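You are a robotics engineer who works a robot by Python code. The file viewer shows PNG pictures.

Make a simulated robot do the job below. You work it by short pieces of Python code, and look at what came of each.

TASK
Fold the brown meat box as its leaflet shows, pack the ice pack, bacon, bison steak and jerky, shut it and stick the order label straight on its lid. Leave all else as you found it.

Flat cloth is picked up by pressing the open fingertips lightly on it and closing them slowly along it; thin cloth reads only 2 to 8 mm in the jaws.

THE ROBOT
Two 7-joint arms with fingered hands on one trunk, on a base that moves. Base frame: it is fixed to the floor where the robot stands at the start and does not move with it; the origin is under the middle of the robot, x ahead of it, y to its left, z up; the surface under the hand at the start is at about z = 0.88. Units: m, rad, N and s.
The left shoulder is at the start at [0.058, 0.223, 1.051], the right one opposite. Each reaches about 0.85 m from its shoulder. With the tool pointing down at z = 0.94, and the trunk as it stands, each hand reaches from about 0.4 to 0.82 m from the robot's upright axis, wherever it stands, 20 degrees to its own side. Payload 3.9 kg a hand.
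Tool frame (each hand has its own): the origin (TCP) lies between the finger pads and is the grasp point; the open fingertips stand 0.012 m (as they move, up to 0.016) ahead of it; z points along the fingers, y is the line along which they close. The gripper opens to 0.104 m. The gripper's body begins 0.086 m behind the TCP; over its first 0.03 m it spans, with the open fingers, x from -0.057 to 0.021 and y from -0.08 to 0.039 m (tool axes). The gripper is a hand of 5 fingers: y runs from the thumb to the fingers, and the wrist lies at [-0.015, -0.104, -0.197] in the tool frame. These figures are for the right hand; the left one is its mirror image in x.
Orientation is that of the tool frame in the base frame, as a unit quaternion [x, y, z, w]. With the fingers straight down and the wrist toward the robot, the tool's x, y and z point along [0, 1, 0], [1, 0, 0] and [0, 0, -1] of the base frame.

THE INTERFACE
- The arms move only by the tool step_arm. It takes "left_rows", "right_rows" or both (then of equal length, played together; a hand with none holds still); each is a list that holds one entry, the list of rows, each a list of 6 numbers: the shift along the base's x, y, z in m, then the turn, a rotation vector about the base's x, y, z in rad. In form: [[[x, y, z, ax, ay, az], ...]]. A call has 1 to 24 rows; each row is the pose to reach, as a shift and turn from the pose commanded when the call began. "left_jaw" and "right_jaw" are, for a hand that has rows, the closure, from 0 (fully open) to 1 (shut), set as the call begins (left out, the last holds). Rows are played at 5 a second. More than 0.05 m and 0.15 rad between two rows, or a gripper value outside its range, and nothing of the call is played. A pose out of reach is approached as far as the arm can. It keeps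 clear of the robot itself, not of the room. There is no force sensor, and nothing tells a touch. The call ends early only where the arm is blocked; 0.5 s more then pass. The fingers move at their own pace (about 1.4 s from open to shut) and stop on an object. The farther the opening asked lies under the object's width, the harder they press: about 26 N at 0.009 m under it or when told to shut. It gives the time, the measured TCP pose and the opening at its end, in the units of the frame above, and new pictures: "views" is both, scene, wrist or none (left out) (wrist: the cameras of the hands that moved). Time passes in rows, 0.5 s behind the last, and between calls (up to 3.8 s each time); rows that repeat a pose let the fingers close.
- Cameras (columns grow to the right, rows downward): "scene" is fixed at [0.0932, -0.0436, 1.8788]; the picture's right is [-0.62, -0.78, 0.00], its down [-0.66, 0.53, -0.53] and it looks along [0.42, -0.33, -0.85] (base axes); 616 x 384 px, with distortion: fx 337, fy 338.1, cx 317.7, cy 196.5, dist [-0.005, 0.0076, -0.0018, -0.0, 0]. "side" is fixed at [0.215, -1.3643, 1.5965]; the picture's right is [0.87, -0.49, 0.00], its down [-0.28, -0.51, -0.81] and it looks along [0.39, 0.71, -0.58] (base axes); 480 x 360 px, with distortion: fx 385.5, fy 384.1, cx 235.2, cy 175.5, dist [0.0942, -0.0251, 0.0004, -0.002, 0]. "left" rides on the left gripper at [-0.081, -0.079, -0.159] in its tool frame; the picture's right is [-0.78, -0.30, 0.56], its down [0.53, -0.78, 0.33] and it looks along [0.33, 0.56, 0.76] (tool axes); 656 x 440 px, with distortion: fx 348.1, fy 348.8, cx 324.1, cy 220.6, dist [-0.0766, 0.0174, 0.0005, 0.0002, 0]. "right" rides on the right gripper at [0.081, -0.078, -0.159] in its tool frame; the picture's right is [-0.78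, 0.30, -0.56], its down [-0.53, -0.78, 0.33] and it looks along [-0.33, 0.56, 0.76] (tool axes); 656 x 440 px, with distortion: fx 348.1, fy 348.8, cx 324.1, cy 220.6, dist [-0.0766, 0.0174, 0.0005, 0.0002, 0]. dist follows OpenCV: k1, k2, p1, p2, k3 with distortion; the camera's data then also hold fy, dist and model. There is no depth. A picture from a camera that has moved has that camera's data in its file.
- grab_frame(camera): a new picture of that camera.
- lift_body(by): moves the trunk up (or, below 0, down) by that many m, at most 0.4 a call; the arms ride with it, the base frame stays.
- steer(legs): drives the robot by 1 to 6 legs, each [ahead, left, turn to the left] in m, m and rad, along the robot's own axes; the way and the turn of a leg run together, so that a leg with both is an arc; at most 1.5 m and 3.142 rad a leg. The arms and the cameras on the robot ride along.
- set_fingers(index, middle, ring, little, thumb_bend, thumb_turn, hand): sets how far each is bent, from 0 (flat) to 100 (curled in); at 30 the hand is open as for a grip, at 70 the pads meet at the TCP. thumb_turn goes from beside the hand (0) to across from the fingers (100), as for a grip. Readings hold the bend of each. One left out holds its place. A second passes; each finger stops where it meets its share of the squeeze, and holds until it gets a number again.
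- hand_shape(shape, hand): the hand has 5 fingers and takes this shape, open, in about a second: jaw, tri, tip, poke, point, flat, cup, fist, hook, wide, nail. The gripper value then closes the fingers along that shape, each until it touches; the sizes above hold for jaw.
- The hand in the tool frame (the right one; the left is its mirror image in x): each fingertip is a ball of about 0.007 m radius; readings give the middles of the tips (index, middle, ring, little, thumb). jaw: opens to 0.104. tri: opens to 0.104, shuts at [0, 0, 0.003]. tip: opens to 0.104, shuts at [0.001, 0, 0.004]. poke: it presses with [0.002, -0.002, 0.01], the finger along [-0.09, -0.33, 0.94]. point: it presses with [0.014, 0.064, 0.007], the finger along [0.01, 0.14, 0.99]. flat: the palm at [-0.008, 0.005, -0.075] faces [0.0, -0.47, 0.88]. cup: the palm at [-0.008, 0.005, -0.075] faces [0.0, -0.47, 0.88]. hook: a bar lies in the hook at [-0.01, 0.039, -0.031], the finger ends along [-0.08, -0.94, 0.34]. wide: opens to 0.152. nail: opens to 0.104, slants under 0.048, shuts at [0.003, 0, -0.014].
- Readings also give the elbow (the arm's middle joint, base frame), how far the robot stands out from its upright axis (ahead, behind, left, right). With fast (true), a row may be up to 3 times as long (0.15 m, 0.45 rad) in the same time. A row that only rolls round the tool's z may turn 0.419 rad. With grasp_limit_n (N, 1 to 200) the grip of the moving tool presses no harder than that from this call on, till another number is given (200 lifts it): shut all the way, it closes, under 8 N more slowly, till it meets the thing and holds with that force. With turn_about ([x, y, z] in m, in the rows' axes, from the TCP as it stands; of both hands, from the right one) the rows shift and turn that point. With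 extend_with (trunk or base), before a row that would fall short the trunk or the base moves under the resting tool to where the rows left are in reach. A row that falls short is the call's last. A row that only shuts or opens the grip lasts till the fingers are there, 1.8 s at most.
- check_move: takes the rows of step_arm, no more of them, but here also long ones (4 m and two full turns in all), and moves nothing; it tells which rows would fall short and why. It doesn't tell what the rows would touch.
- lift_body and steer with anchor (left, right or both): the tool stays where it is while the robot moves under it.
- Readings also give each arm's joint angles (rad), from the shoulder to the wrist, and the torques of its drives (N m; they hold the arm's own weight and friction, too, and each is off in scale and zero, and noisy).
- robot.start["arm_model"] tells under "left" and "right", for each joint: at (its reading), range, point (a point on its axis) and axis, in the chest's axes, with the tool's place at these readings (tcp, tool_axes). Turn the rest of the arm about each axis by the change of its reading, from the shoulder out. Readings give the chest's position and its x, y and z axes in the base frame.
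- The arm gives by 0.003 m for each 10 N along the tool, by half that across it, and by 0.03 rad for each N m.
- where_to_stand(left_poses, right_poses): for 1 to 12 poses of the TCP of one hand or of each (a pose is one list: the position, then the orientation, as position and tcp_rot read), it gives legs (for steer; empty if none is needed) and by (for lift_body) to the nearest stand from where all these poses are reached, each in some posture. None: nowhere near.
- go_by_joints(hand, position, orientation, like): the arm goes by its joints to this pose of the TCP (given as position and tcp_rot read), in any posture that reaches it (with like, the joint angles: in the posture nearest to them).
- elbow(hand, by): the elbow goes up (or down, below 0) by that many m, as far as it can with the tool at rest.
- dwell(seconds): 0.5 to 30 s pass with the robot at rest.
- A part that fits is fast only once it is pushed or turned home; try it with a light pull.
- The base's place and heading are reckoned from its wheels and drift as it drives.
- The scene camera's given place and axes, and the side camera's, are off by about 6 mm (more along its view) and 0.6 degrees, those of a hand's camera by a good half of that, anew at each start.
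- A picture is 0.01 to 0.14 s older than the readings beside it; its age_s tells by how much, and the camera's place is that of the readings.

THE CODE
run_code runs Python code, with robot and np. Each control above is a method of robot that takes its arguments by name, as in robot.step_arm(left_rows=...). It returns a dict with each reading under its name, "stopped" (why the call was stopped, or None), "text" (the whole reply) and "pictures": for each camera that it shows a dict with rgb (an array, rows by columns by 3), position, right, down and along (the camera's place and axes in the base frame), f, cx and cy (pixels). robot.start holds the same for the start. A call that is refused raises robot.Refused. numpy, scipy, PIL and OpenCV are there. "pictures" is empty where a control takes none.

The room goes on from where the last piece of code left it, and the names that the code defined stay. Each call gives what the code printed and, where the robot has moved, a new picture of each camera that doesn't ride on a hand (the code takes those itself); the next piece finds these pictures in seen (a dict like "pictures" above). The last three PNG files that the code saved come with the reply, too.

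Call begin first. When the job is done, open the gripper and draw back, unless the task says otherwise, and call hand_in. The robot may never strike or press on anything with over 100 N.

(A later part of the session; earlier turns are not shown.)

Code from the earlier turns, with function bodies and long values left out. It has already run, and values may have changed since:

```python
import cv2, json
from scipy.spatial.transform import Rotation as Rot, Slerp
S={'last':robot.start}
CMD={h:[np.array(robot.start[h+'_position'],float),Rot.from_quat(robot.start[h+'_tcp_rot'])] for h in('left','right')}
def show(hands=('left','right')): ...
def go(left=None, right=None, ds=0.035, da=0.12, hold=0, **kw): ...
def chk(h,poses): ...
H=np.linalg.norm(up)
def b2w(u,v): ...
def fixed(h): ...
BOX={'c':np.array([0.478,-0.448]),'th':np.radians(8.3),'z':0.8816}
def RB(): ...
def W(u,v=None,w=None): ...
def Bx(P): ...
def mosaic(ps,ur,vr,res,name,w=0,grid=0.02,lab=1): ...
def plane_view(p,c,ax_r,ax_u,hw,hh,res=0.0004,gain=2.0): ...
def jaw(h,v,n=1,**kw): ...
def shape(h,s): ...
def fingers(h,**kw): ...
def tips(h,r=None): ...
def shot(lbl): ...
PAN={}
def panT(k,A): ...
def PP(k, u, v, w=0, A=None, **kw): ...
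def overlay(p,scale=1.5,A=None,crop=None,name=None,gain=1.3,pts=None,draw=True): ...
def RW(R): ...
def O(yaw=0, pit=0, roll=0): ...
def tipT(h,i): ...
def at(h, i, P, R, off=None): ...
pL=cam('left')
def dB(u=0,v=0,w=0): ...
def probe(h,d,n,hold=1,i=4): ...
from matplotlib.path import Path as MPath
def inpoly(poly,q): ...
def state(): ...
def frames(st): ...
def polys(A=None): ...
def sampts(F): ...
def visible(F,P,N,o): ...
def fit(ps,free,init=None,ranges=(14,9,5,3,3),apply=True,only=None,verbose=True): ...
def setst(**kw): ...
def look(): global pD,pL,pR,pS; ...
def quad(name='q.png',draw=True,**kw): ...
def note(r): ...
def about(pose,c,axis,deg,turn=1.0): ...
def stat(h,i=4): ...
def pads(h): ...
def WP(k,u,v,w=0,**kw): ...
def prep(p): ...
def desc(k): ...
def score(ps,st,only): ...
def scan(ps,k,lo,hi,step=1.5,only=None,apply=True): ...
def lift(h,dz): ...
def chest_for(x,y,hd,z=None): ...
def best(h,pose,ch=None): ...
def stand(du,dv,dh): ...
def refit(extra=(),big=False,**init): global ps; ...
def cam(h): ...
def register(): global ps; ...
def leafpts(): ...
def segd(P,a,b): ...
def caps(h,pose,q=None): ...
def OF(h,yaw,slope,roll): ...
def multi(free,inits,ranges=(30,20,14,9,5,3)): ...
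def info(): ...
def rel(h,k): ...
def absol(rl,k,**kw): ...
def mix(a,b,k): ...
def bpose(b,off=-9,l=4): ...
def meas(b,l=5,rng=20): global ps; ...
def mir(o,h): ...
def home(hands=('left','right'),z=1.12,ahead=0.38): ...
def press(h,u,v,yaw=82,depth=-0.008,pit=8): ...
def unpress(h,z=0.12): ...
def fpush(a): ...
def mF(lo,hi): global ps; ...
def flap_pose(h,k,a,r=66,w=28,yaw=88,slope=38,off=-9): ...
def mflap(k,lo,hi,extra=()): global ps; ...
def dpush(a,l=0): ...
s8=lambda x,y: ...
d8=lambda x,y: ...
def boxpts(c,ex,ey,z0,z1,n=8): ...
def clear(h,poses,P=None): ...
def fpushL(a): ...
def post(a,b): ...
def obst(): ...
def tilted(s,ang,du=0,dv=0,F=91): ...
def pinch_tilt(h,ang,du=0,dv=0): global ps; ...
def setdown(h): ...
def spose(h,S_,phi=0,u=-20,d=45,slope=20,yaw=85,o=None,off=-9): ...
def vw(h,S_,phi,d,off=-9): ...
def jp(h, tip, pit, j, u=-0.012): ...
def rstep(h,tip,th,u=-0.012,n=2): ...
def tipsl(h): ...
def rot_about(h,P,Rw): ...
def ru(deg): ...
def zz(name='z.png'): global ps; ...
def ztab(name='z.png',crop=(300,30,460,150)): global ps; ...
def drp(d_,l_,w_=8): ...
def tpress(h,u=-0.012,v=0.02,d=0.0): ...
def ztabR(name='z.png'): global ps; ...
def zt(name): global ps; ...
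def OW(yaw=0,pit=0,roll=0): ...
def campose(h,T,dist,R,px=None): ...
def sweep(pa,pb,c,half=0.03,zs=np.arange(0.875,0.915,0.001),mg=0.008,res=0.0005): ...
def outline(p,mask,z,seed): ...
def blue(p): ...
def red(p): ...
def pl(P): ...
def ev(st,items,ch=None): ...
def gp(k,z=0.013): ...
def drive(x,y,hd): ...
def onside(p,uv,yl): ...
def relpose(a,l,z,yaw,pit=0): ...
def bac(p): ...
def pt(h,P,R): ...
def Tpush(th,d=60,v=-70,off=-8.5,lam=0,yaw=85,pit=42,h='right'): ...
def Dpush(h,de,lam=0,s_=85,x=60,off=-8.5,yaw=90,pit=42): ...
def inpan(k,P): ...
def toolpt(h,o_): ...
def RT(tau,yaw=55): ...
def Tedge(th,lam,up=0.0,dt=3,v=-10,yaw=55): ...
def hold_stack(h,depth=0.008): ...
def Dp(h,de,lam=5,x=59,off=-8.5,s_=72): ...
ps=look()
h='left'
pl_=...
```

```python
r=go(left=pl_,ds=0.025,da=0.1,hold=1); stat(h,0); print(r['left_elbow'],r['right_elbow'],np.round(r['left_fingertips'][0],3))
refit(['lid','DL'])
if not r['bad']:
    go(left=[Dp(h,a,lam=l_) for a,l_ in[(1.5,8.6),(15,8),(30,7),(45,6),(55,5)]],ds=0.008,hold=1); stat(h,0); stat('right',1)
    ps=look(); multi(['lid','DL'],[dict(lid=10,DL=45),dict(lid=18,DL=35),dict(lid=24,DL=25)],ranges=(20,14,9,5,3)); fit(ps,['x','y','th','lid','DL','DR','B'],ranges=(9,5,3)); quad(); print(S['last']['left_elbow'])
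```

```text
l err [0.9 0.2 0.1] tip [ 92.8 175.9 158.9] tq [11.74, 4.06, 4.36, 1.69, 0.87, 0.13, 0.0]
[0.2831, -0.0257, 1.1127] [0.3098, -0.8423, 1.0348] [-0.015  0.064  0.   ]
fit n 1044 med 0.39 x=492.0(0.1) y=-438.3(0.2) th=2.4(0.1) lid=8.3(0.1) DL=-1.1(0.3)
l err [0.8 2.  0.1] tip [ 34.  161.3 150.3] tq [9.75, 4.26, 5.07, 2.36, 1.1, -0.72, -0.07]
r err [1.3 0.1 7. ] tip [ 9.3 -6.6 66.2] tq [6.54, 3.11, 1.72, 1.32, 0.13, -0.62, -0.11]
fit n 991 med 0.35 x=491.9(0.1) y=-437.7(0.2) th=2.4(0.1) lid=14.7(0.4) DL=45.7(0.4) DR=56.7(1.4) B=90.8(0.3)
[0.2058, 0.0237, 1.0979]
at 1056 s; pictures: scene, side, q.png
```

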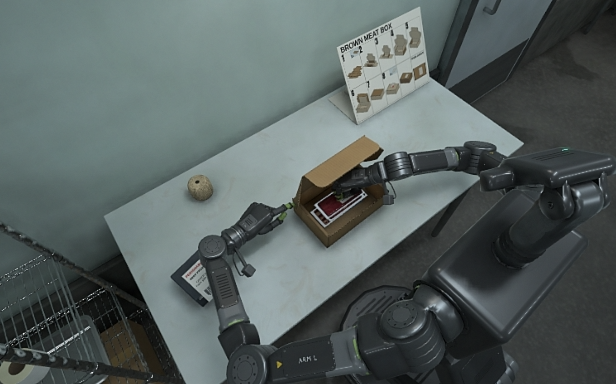

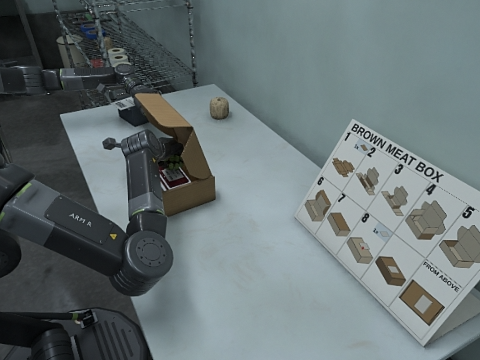

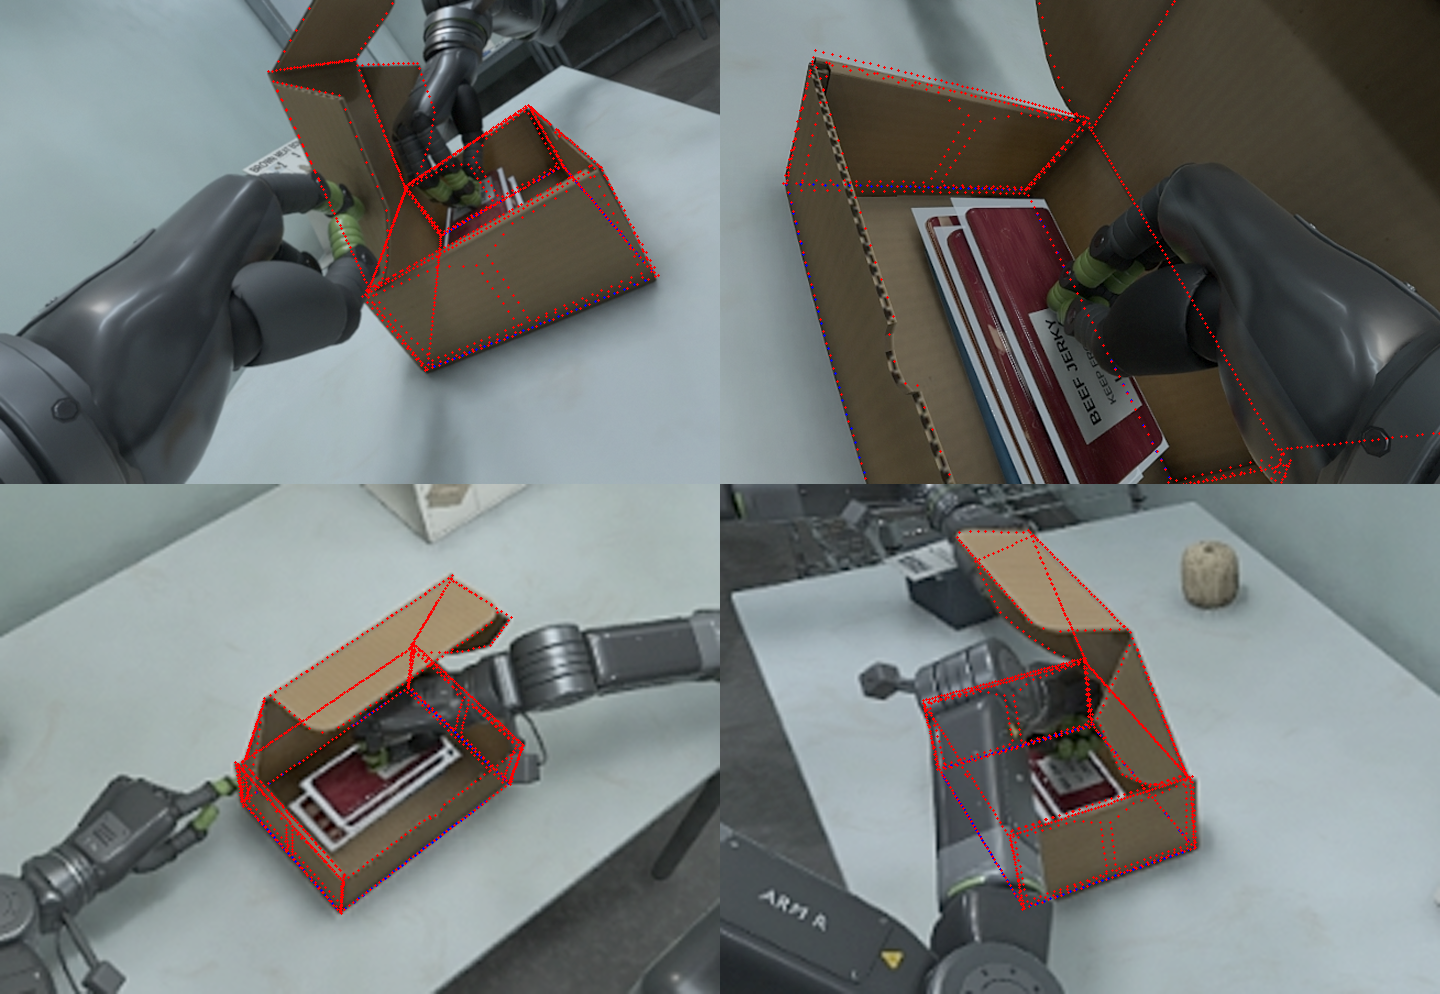

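```python
go(left=[Dp(h,a,lam=l_,x=x_) for a,l_,x_ in[(65,5,58),(77,4,57),(86,3,56),(93,3,56)]],ds=0.006,hold=1); stat(h,0); stat('right',1)
ps=look(); multi(['lid','DL'],[dict(lid=12,DL=92),dict(lid=14,DL=80),dict(lid=8,DL=88)],ranges=(20,14,9,5,3)); fit(ps,['x','y','th','lid','DL','B'],ranges=(5,3)); quad('q1.png')
go(left=[(CMD[h][0]+dB(0.003,0.03,0),None),(CMD[h][0]+dB(-0.005,0.08,0.02),None)],ds=0.01,hold=1)
go(right=(CMD['right'][0]+[0,0,0.02],None),ds=0.005)
go(right=[(W(-0.035,-0.03,0.135),O(45,15)),(W(-0.09,-0.20,0.17),O(55,18)),(W(-0.06,-0.29,0.18),O(70,28))],ds=0.025)
note(robot.elbow(hand='right',by=0.10)); note(robot.elbow(hand='left',by=0.06))
shape('right','point'); robot.dwell(seconds=1.0); note(robot.dwell(seconds=0.5))
ps=look(); multi(['x','y','th','lid','DL'],[dict(lid=8,DL=60),dict(lid=12,DL=55),dict(lid=5,DL=70)],ranges=(20,14,9,5,3)); fit(ps,['x','y','th','lid','DR','B','T','DL','F'],ranges=(5,3)); quad(); show()
```

```text
l err [-0.5  1.9  1.3] tip [ 24.3 123.2 154.1] tq [9.52, 4.7, 5.24, 1.79, 0.83, -0.06, -0.01]
r err [ 1.2 -0.   7. ] tip [ 9.2 -7.3 66.2] tq [6.55, 2.74, 1.51, 1.38, 0.16, -0.75, -0.05]
fit n 991 med 0.45 x=491.6(0.1) y=-436.9(0.2) th=2.2(0.1) lid=11.7(0.4) DL=90.7(0.5) B=89.2(0.2)
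!! right hand out of reach, approached as far as the arm can row 1
fit n 1489 med 0.41 x=493.1(0.1) y=-439.1(0.2) th=2.4(0.0) lid=9.3(0.5) DR=60.7(0.6) B=90.3(0.3) T=62.1(0.4) DL=57.6(0.4) F=88.5(0.2)
left pos [ 0.5054 -0.1845  1.0147] err [ 0.0001 -0.0001  0.0011] rerr [-0.0053  0.0006 -0.0068] open 0.0 q [ 1.15   1.18  -1.356  1.443  2.855 -1.103 -1.693] elb [0.1787, 0.062, 1.1639]
right pos [ 0.444  -0.7279  1.0622] err [0.0013 0.001  0.0006] rerr [0.0005 0.0046 0.0017] open 0.0959 q [ 0.693  1.602 -0.801  1.958  2.641 -0.86  -1.337] elb [0.1202, -1.0126, 1.2255]
t 1072.8 base [0.0591, -0.4629, 0.058] chest [0.0361, -0.4664, 1.2188]
at 1073 s; pictures: scene, side, q1.png, q.png
```

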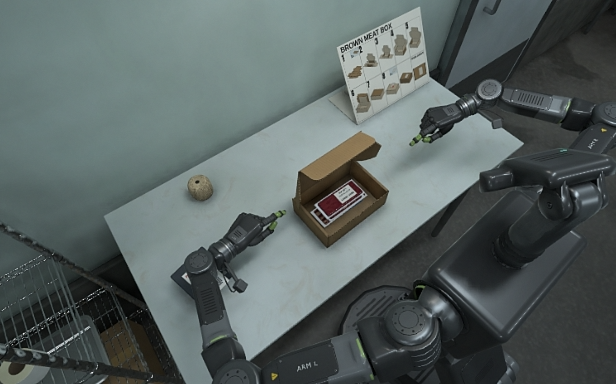

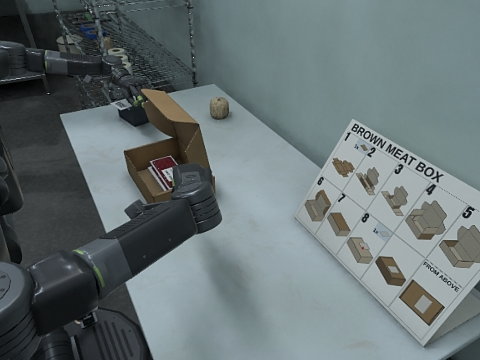

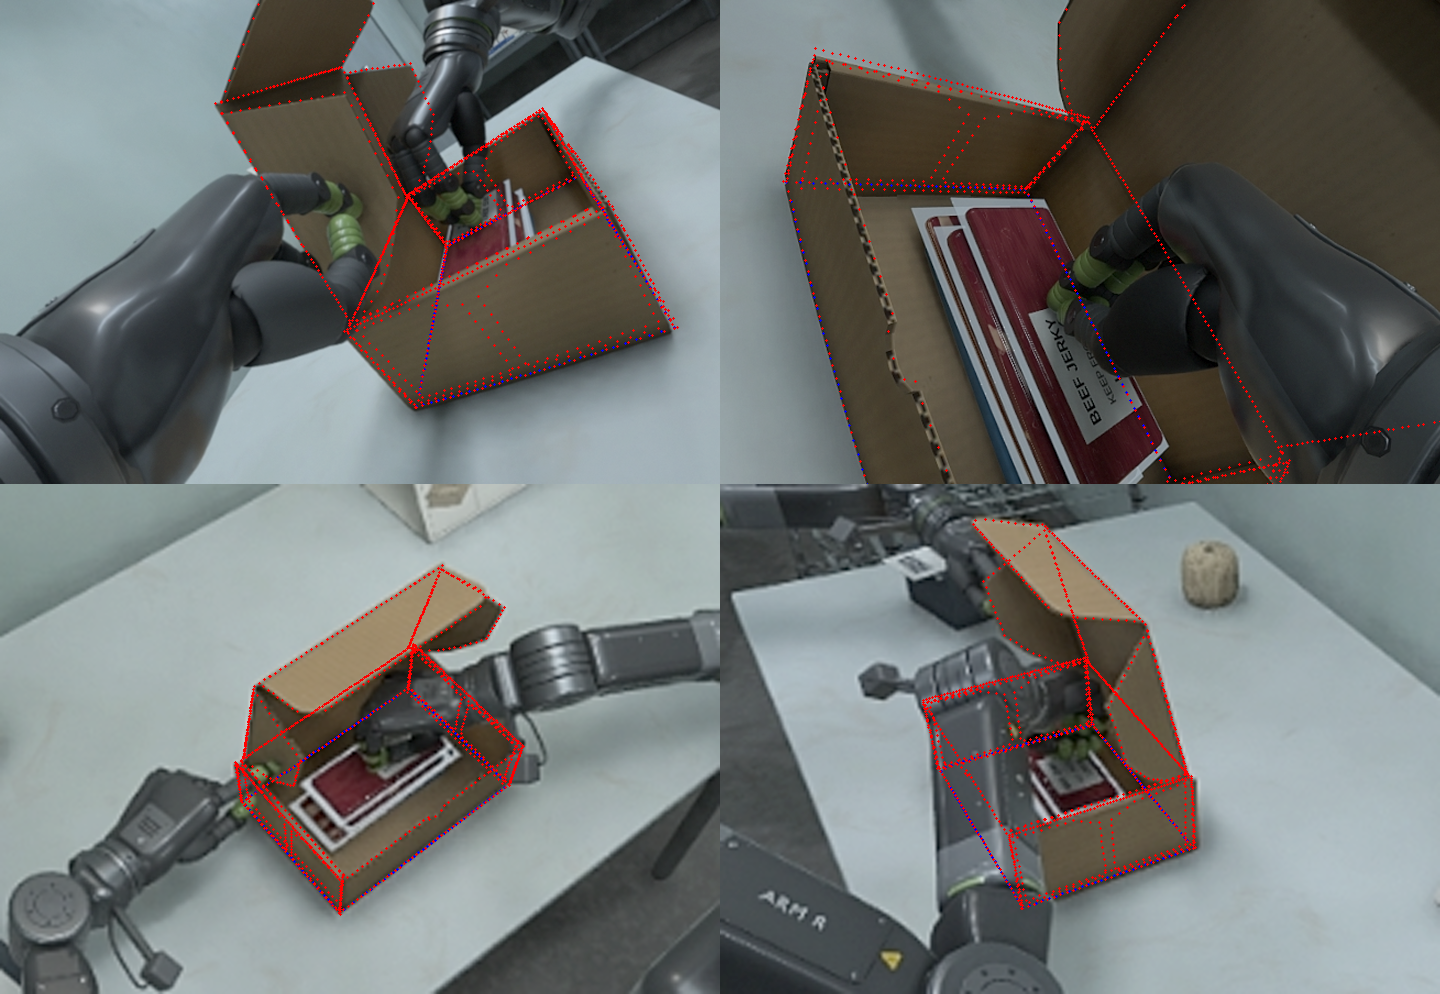

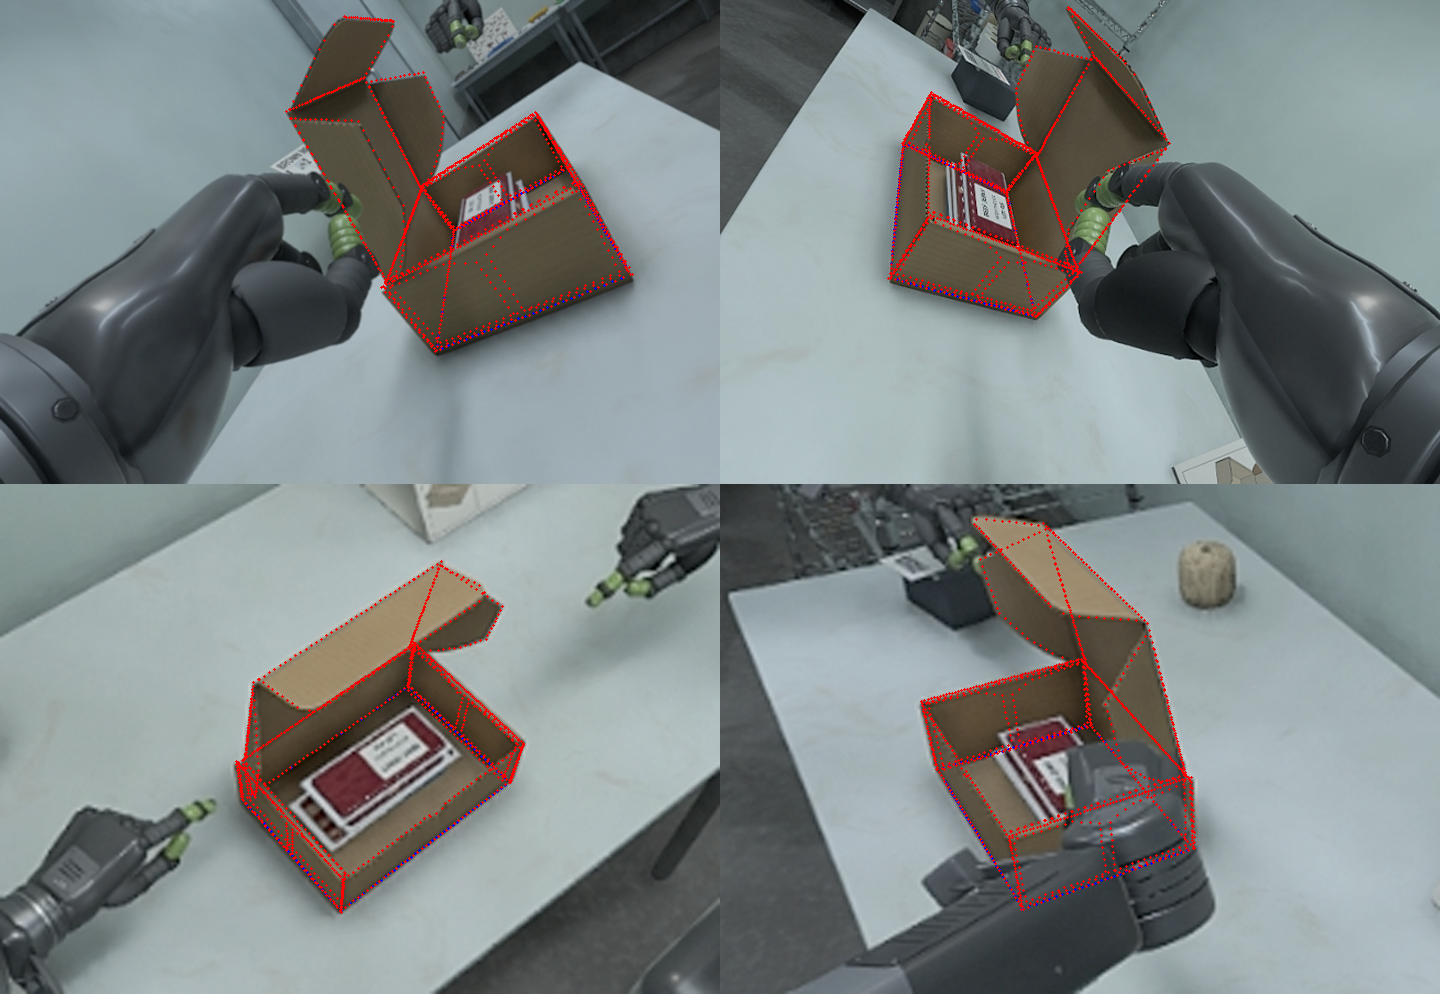

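```python
oPP={h:np.array(S['last'][h+'_fingertips'][0]) for h in('left','right')}; print(oPP)
def D2(h,de,lam,s_=100,x=55,off=-8.5,yaw=75,pit=32,dv=0):
    n='DR' if h=='right' else 'DL'; sg=-1 if h=='right' else 1
    return at(h,0,WP(n,169.5+s_,sg*(117+x),off,**{n:de,'lid':lam})+dB(0,-sg*dv,0),O(-sg*yaw,pit),oPP[h])
for hh in('left','right'):
    L=[D2(hh,58,9,off=-22),D2(hh,94,9),D2(hh,94,30),D2(hh,94,48)]; clear(hh,L); print(chk(hh,L)[:150])
go(left=D2('left',58,9,off=-22),right=D2('right',60,9,off=-22),ds=0.02,hold=1)
refit(['lid','DL','DR'])
seq=[60,72,84,92]
go(left=[D2('left',a,9) for a in seq],right=[D2('right',a,9) for a in seq],ds=0.006,hold=1); stat('left',0); stat('right',0)
ps=look(); fit(ps,['x','y','th','lid','DL','DR'],init=dict(DL=90,DR=90),ranges=(20,14,9,5,3)); quad()
```

```text
{'left': array([-0.0144,  0.064 , -0.0009]), 'right': array([0.0143, 0.0613, 0.0003])}
ikerr 0.0000 marg 0.21 clear fore 0.121 low 0.177
ikerr 0.0000 marg 0.26 clear fore 0.126 low 0.174
ikerr 0.0000 marg 0.24 clear fore 0.100 low 0.143
ikerr 0.0000 marg 0.20 clear fore 0.075 low 0.109
every row is in reach
left fingertips at the last pose, as now bent (base frame): [[0.463, -0.318, 0.989], [0.459, -0.224, 1.001], [0.472, -0.215, 1.0
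ikerr 0.0000 marg 0.59 clear palmL 0.238 low 0.163
ikerr 0.0000 marg 0.66 clear palmL 0.264 low 0.160
ikerr 0.0000 marg 0.63 clear palmL 0.274 low 0.145
ikerr 0.0000 marg 0.61 clear palmL 0.270 low 0.112
every row is in reach
right fingertips at the last pose, as now bent (base frame): [[0.474, -0.561, 0.989], [0.479, -0.653, 1.002], [0.492, -0.66, 1.0
fit n 1491 med 0.32 x=491.4(0.1) y=-438.7(0.2) th=2.2(0.0) lid=9.4(0.1) DL=57.3(0.3) DR=60.3(0.3)
l err [0.  1.3 0.5] tip [ 15.8 126.7 170.2] tq [9.39, 2.92, 5.34, 0.77, 0.68, 0.27, 0.02]
r err [ 1.7 -0.5 -0.5] tip [  17.2 -123.9  172. ] tq [10.21, 5.13, 6.93, 3.68, 1.09, 0.33, 0.07]
fit n 1338 med 0.39 x=492.6(0.1) y=-438.7(0.2) th=2.4(0.0) lid=11.5(0.1) DL=88.6(0.5) DR=95.2(0.6)
at 1078 s; pictures: scene, side, q.png
```

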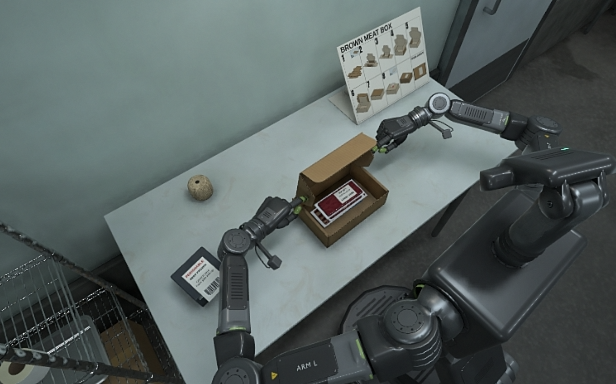

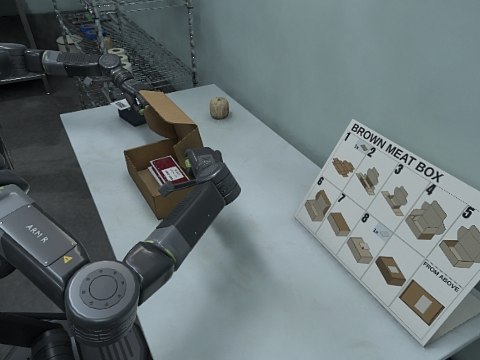

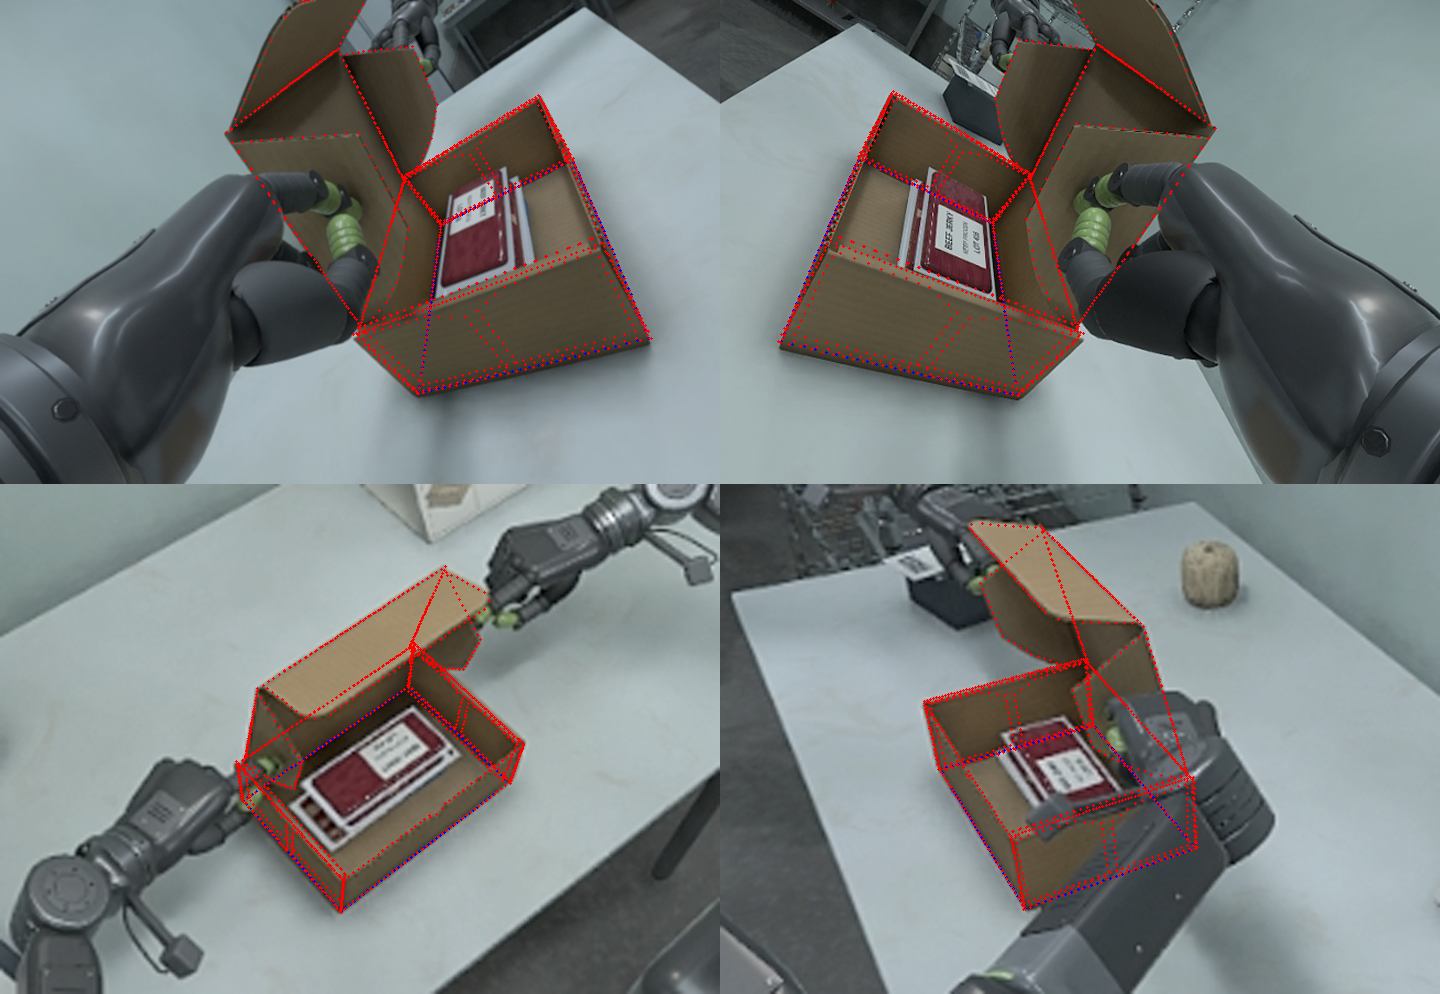

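```python
go(left=(CMD['left'][0]+dB(0,-0.0045,0),None),ds=0.005,hold=1)
ps=look(); fit(ps,['x','y','th','lid','DL','DR'],init=dict(DL=93),ranges=(9,5,3))
def swing(h,dl):
    # fingertip goes round the lid hinge by dl degrees (closing), hand keeps its orientation
    p,R=CMD[h]; t=p+R.apply(oPP[h]); H=WP('lid',169.5,0); Rw=Rot.from_rotvec(dB(0,-1,0)*np.radians(dl))
    return (p+(H+Rw.apply(t-H)-t),R)
print((Bx(swing('left',20)[0]+CMD['left'][1].apply(oPP['left']))*1000).round(0))
go(left=[swing('left',a) for a in(5,10,15,20)],right=[swing('right',a) for a in(5,10,15,20)],ds=0.006,hold=1); stat('left',0); stat('right',0)
ps=look(); multi(['x','y','th','lid'],[dict(lid=30),dict(lid=22),dict(lid=14)],ranges=(20,14,9,5,3)); fit(ps,['x','y','th','lid','DL','DR','B'],ranges=(5,3)); quad()
```

```text
fit n 1338 med 0.35 x=492.7(0.1) y=-438.7(0.2) th=2.4(0.0) lid=11.1(0.1) DL=92.8(0.7) DR=96.1(0.6)
[-12. 119. 143.]
l err [-0.4 -0.7  0.7] tip [-12.  119.  142.7] tq [8.13, 4.94, 5.67, 0.91, 0.61, 0.28, -0.03]
r err [ 0.4 -1.1 -0.2] tip [ -11.4 -124.4  143.7] tq [9.26, 6.97, 6.78, 2.7, 0.74, 0.31, 0.08]
fit n 1256 med 0.43 x=493.1(0.1) y=-437.6(0.2) th=2.4(0.0) lid=7.1(0.4) DL=94.1(2.2) DR=91.4(2.3) B=91.4(0.3)
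at 1081 s; pictures: scene, side, q.png
```

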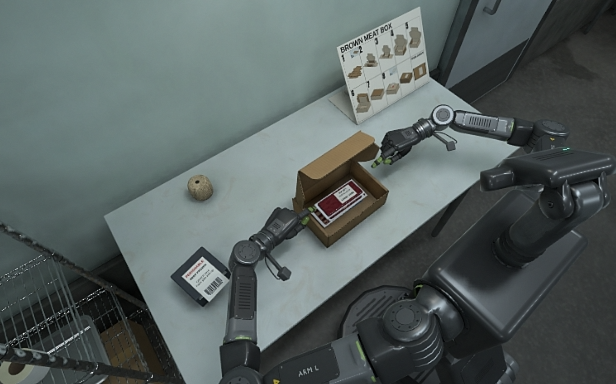

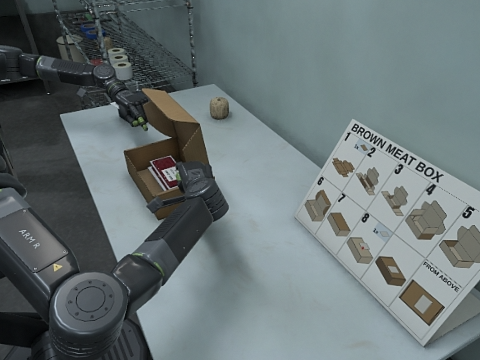

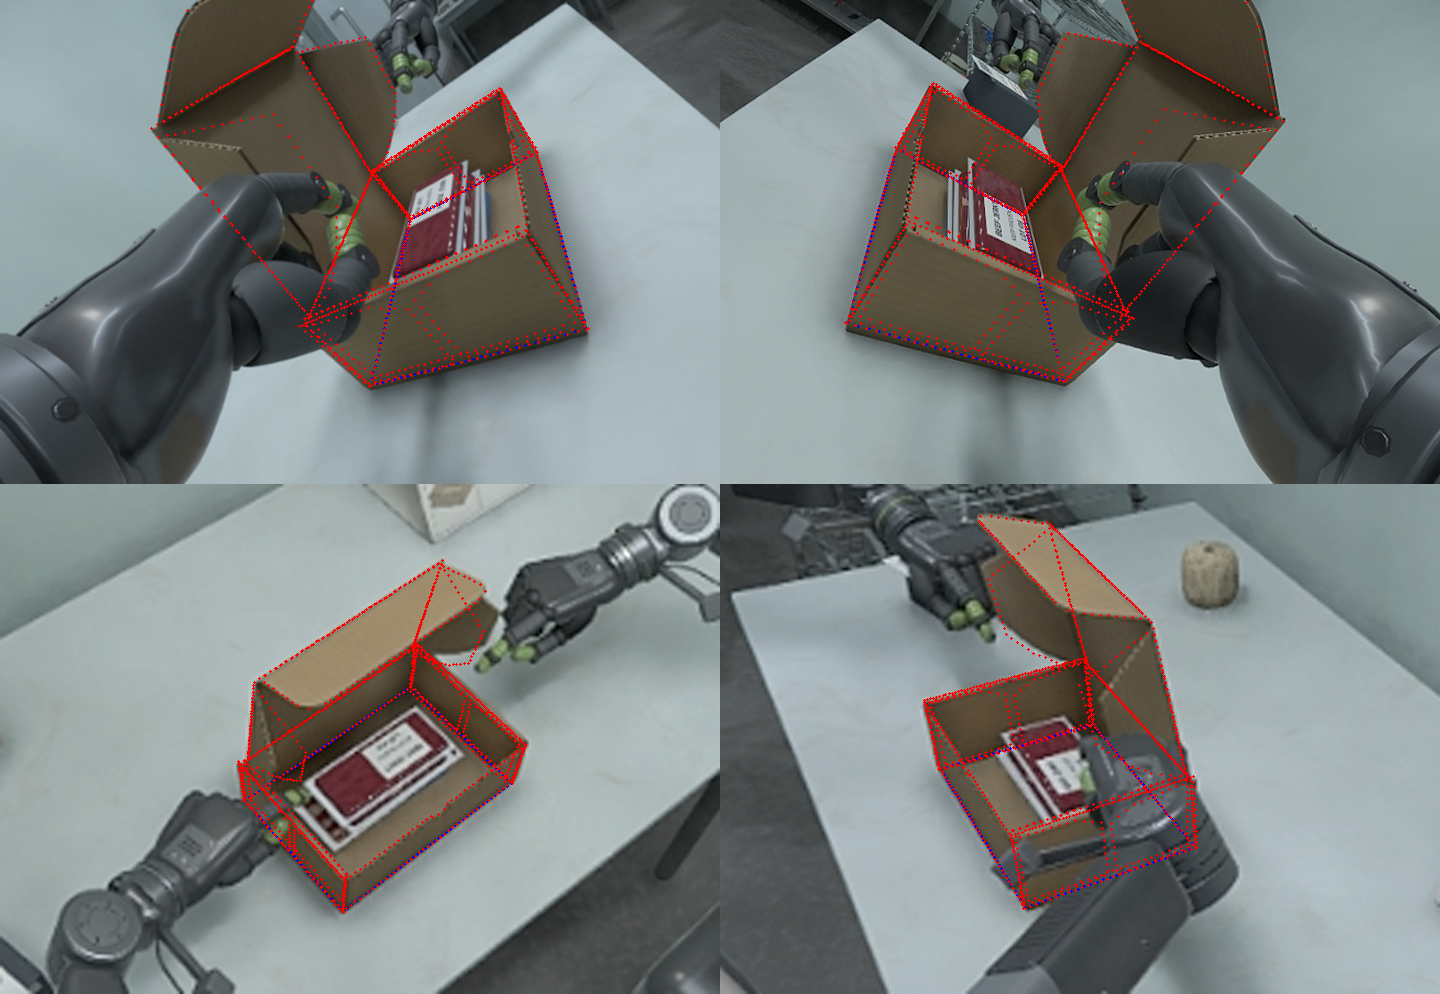

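```python
go(left=[(CMD['left'][0]+dB(-0.02,0.02,0),None),(CMD['left'][0]+dB(-0.03,0.12,0.04),None)],right=[(CMD['right'][0]+dB(-0.02,-0.02,0),None),(CMD['right'][0]+dB(-0.03,-0.12,0.04),None)],ds=0.015,hold=1)
ps=look(); fit(ps,['x','y','th','lid','DL','DR','B'],init=dict(DL=60,DR=62,lid=9,B=90.3),ranges=(14,9,5,3))
from matplotlib.path import Path as MPath
PP={}
for k,(par,hp,hd_,poly) in PAN.items():
    poly=np.array(poly,float); lo,hi=poly.min(0),poly.max(0)
    g=np.array(np.meshgrid(np.arange(lo[0],hi[0]+1,4),np.arange(lo[1],hi[1]+1,4))).reshape(2,-1).T
    g=g[MPath(poly).contains_points(g)]
    e=np.concatenate([np.linspace(poly[i],poly[(i+1)%len(poly)],int(np.linalg.norm(poly[i]-poly[(i+1)%len(poly)])/3)+2) for i in range(len(poly))])
    PP[k]=np.c_[np.r_[g,e],np.zeros(len(g)+len(e))]/1000
def boxpts(**kw):
    F=frames(dict(state(),**kw)); return {k:PP[k]@F[k][0].T+F[k][1] for k in PP}
def chain(name,pts,rs,n=5):
    out=[]
    for i in range(len(pts)-1):
        for t in np.linspace(0,1,n,endpoint=False): out.append((name+str(i),np.array(pts[i])*(1-t)+np.array(pts[i+1])*t,rs[i]*(1-t)+rs[i+1]*t))
    return out+[(name+'tip',np.array(pts[-1]),rs[-1])]
def jawmodel(j):
    a=0.0595-0.052*j; pip=0.033+(a-0.007)*0.52; H=[]
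    for n_,x0,x1,dz in[('idx',0.012,0.006,0),('mid',-0.011,-0.011,0),('ring',-0.031,-0.027,-0.004),('lit',-0.05,-0.043,-0.016)]:
        H+=chain(n_,[(x0,0.017,-0.069+dz/2),((x0+x1)/2,pip,-0.025-(a-0.007)*0.3+dz),(x1,a,0.004+dz)],[0.011,0.009,0.007])
    H+=chain('th',[(0.004,-0.035,-0.095),(0.002,-0.028-a*0.25,-0.055),(0,-0.018-a*0.7,-0.022),(0,-a,0.003)],[0.02,0.018,0.011,0.007])
    for x in(0.005,-0.02,-0.04): H+=chain('palm',[(x,0.012,-0.075),(x*0.7-0.005,-0.05,-0.125)],[0.016,0.022])
    H+=chain('wrist',[(-0.015,-0.05,-0.125),(-0.015,-0.104,-0.197)],[0.033,0.045])+[('cam',np.array([0.081,-0.078,-0.159]),0.02)]
    return H
from scipy.spatial import cKDTree
def handclear(h,pose,H,skip=(),n=4,**kw):
    B=boxpts(**kw); names=np.concatenate([[k]*len(v) for k,v in B.items()]); T=cKDTree(np.concatenate(list(B.values())))
    P=np.array([pose[0]+pose[1].apply(mir(p,h)) for _,p,_ in H]); d,i=T.query(P); d=d-np.array([r for _,_,r in H])-0.001
    best_={}
    for (nm,_,_),dd,ii in zip(H,d,i):
        if nm not in skip and (nm not in best_ or dd<best_[nm][0]): best_[nm]=(dd,names[ii])
    return [(k,str(v[1]),int(v[0]*1000)) for k,v in sorted(best_.items(),key=lambda a:a[1][0])[:n]]
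def two(h,Pt,Pi,zdir,j):
    # pose with the thumb ball at Pt and the index ball toward Pi; tool z as near zdir as may be
    a=0.0595-0.052*j; t0=np.array(mir([0,-a,0.003],h)); i0=np.array(mir([0.006,a,0.004],h))
    def fr(e1,z): e1=e1/np.linalg.norm(e1); e2=z-e1*(z@e1); e2/=np.linalg.norm(e2); return np.c_[e1,e2,np.cross(e1,e2)]
    R=Rot.from_matrix(fr(Pi-Pt,np.array(zdir,float))@fr(i0-t0,np.array([0,0,1.])).T); return (Pt-R.apply(t0),R)
def corner(h,lam,roll,out=0.0,back=0.0,s_=128,de=93):
    n='DR' if h=='right' else 'DL'; sg=-1 if h=='right' else 1
    Pt=WP(n,169.5+s_,sg*(117+45),-8.5,**{n:de,'lid':lam}); Pi=WP('lid',169.5+s_,sg*92,-8.5,lid=lam)
    Rl=frames(dict(state(),lid=lam))['lid'][0]; z=-Rl[:,0]*np.cos(np.radians(roll))-sg*Rl[:,1]*np.sin(np.radians(roll))
    p,R=two(h,Pt,Pi,z,0.55); return (p+dB(0,sg*out,0)-Rl[:,2]*back,R)
H=jawmodel(0.55)
for roll in(20,40,60):
    for lam in(9,28,46):
        P=corner('right',lam,roll); print(roll,lam,handclear('right',P,H,skip=('thtip','idxtip'),lid=lam,DR=93,DL=93),[ev((*W(du,0,0)[:2],BOX['th']),[('right',P)])[0] for du in(-0.43,-0.5,-0.56)])
```

```text
fit n 1548 med 0.32 x=492.9(0.1) y=-436.2(0.2) th=2.4(0.1) lid=7.6(0.3) DL=67.2(0.5) DR=67.4(0.4) B=91.3(0.2)
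Traceback (most recent call last):
  File "code179", line 3, in <module>
    from matplotlib.path import Path as MPath
ModuleNotFoundError: No module named 'matplotlib'
at 1084 s; pictures: scene, side
```

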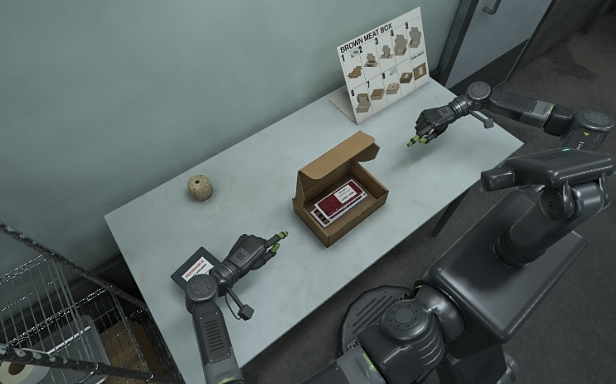

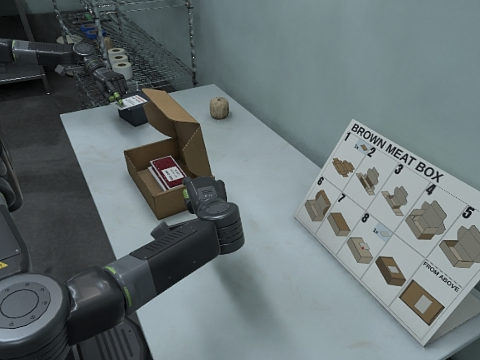

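```python
PP={}
for k,(par,hp,hd_,poly) in PAN.items():
    poly=np.array(poly,float); lo,hi=poly.min(0),poly.max(0)
    g=np.array(np.meshgrid(np.arange(lo[0],hi[0]+1,4),np.arange(lo[1],hi[1]+1,4))).reshape(2,-1).T
    g=g[[cv2.pointPolygonTest(poly.astype(np.float32),(float(a),float(b)),False)>=0 for a,b in g]]
    e=np.concatenate([np.linspace(poly[i],poly[(i+1)%len(poly)],int(np.linalg.norm(poly[i]-poly[(i+1)%len(poly)])/3)+2) for i in range(len(poly))])
    PP[k]=np.c_[np.r_[g,e],np.zeros(len(g)+len(e))]/1000
def boxpts(**kw):
    F=frames(dict(state(),**kw)); return {k:PP[k]@F[k][0].T+F[k][1] for k in PP}
def chain(name,pts,rs,n=5):
    out=[]
    for i in range(len(pts)-1):
        for t in np.linspace(0,1,n,endpoint=False): out.append((name+str(i),np.array(pts[i])*(1-t)+np.array(pts[i+1])*t,rs[i]*(1-t)+rs[i+1]*t))
    return out+[(name+'tip',np.array(pts[-1]),rs[-1])]
def jawmodel(j):
    a=0.0595-0.052*j; pip=0.033+(a-0.007)*0.52; H=[]
    for n_,x0,x1,dz in[('idx',0.012,0.006,0),('mid',-0.011,-0.011,0),('ring',-0.031,-0.027,-0.004),('lit',-0.05,-0.043,-0.016)]:
        H+=chain(n_,[(x0,0.017,-0.069+dz/2),((x0+x1)/2,pip,-0.025-(a-0.007)*0.3+dz),(x1,a,0.004+dz)],[0.011,0.009,0.007])
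    H+=chain('th',[(0.004,-0.035,-0.095),(0.002,-0.028-a*0.25,-0.055),(0,-0.018-a*0.7,-0.022),(0,-a,0.003)],[0.02,0.018,0.011,0.007])
    for x in(0.005,-0.02,-0.04): H+=chain('palm',[(x,0.012,-0.075),(x*0.7-0.005,-0.05,-0.125)],[0.016,0.022])
    H+=chain('wrist',[(-0.015,-0.05,-0.125),(-0.015,-0.104,-0.197)],[0.033,0.045])+[('cam',np.array([0.081,-0.078,-0.159]),0.02)]
    return H
from scipy.spatial import cKDTree
def handclear(h,pose,H,skip=(),n=4,**kw):
    B=boxpts(**kw); names=np.concatenate([[k]*len(v) for k,v in B.items()]); T=cKDTree(np.concatenate(list(B.values())))
    P=np.array([pose[0]+pose[1].apply(mir(p,h)) for _,p,_ in H]); d,i=T.query(P); d=d-np.array([r for _,_,r in H])-0.001
    best_={}
    for (nm,_,_),dd,ii in zip(H,d,i):
        if nm not in skip and (nm not in best_ or dd<best_[nm][0]): best_[nm]=(dd,names[ii])
    return [(k,str(v[1]),int(v[0]*1000)) for k,v in sorted(best_.items(),key=lambda a:a[1][0])[:n]]
def two(h,Pt,Pi,zdir,j):
    a=0.0595-0.052*j; t0=np.array(mir([0,-a,0.003],h)); i0=np.array(mir([0.006,a,0.004],h))
    def fr(e1,z): e1=e1/np.linalg.norm(e1); e2=z-e1*(z@e1); e2/=np.linalg.norm(e2); return np.c_[e1,e2,np.cross(e1,e2)]
    R=Rot.from_matrix(fr(Pi-Pt,np.array(zdir,float))@fr(i0-t0,np.array([0,0,1.])).T); return (Pt-R.apply(t0),R)
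def corner(h,lam,roll,out=0.0,back=0.0,s_=128,de=93):
    n='DR' if h=='right' else 'DL'; sg=-1 if h=='right' else 1
    Pt=WP(n,169.5+s_,sg*(117+45),-8.5,**{n:de,'lid':lam}); Pi=WP('lid',169.5+s_,sg*92,-8.5,lid=lam)
    Rl=frames(dict(state(),lid=lam))['lid'][0]; z=-Rl[:,0]*np.cos(np.radians(roll))-sg*Rl[:,1]*np.sin(np.radians(roll))
    p,R=two(h,Pt,Pi,z,0.55); return (p+dB(0,sg*out,0)-Rl[:,2]*back,R)
H=jawmodel(0.55)
for roll in(20,40,60):
    for lam in(9,28,46):
        P=corner('right',lam,roll); print(roll,lam,handclear('right',P,H,skip=('thtip','idxtip'),lid=lam,DR=93,DL=93),[ev((*W(du,0,0)[:2],BOX['th']),[('right',P)])[0] for du in(-0.43,-0.5,-0.56)])
```

```text
20 9 [('th2', 'DR', 1), ('idx1', 'lid', 3), ('midtip', 'lid', 7), ('idx0', 'T', 7)] [np.float64(0.49), np.float64(0.78), np.float64(1.06)]
20 28 [('th2', 'DR', 1), ('idx1', 'lid', 3), ('midtip', 'lid', 7), ('idx0', 'T', 7)] [np.float64(0.16), np.float64(0.41), np.float64(0.65)]
20 46 [('th2', 'DR', 1), ('idx1', 'lid', 3), ('midtip', 'lid', 7), ('idx0', 'T', 7)] [np.float64(0.01), np.float64(0.24), np.float64(0.46)]
40 9 [('th2', 'DR', 3), ('idx1', 'lid', 4), ('midtip', 'lid', 5), ('mid1', 'lid', 10)] [np.float64(0.63), np.float64(0.93), np.float64(0.99)]
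40 28 [('th2', 'DR', 3), ('idx1', 'lid', 4), ('midtip', 'lid', 5), ('mid1', 'lid', 10)] [np.float64(0.31), np.float64(0.58), np.float64(0.83)]
40 46 [('th2', 'DR', 3), ('idx1', 'lid', 4), ('midtip', 'lid', 5), ('mid1', 'lid', 10)] [np.float64(0.16), np.float64(0.4), np.float64(0.63)]
60 9 [('midtip', 'lid', 3), ('th2', 'DR', 4), ('idx1', 'lid', 5), ('ringtip', 'lid', 8)] [np.float64(0.79), np.float64(0.83), np.float64(0.84)]
60 28 [('midtip', 'lid', 3), ('th2', 'DR', 4), ('idx1', 'lid', 5), ('ringtip', 'lid', 8)] [np.float64(0.53), np.float64(0.73), np.float64(0.72)]
60 46 [('midtip', 'lid', 3), ('th2', 'DR', 4), ('idx1', 'lid', 5), ('ringtip', 'lid', 8)] [np.float64(0.4), np.float64(0.63), np.float64(0.6)]
at 1084 s; pictures: none, as the robot has not moved
```

```python
import inspect
print(BOX)
ps=look()
quad('q.png',True)
print(state())
```

```text
{'c': array([ 0.4929, -0.4362]), 'th': np.float64(0.041162217262864925), 'z': 0.8816}
{'F': 88.5380073557007, 'B': 91.27080006985067, 'lid': 7.623412110857194, 'T': 62.07129372584324, 'cFL': 90.0, 'cBL': 90.0, 'SL': 89.0, 'rL': 90.0, 'IL': 90.0, 'DL': 67.21558908085127, 'cFR': 90.0, 'cBR': 90.0, 'SR': 90.40915492273022, 'rR': 90.0, 'IR': 90.0, 'DR': 67.40948685747384, 'x': np.float64(492.8752449061177), 'y': np.float64(-436.16720033134413), 'th': np.float64(2.3584213245626997), 'pitch': 0, 'roll': 0, 'dz': 0}
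at 1084 s; pictures: q.png
```

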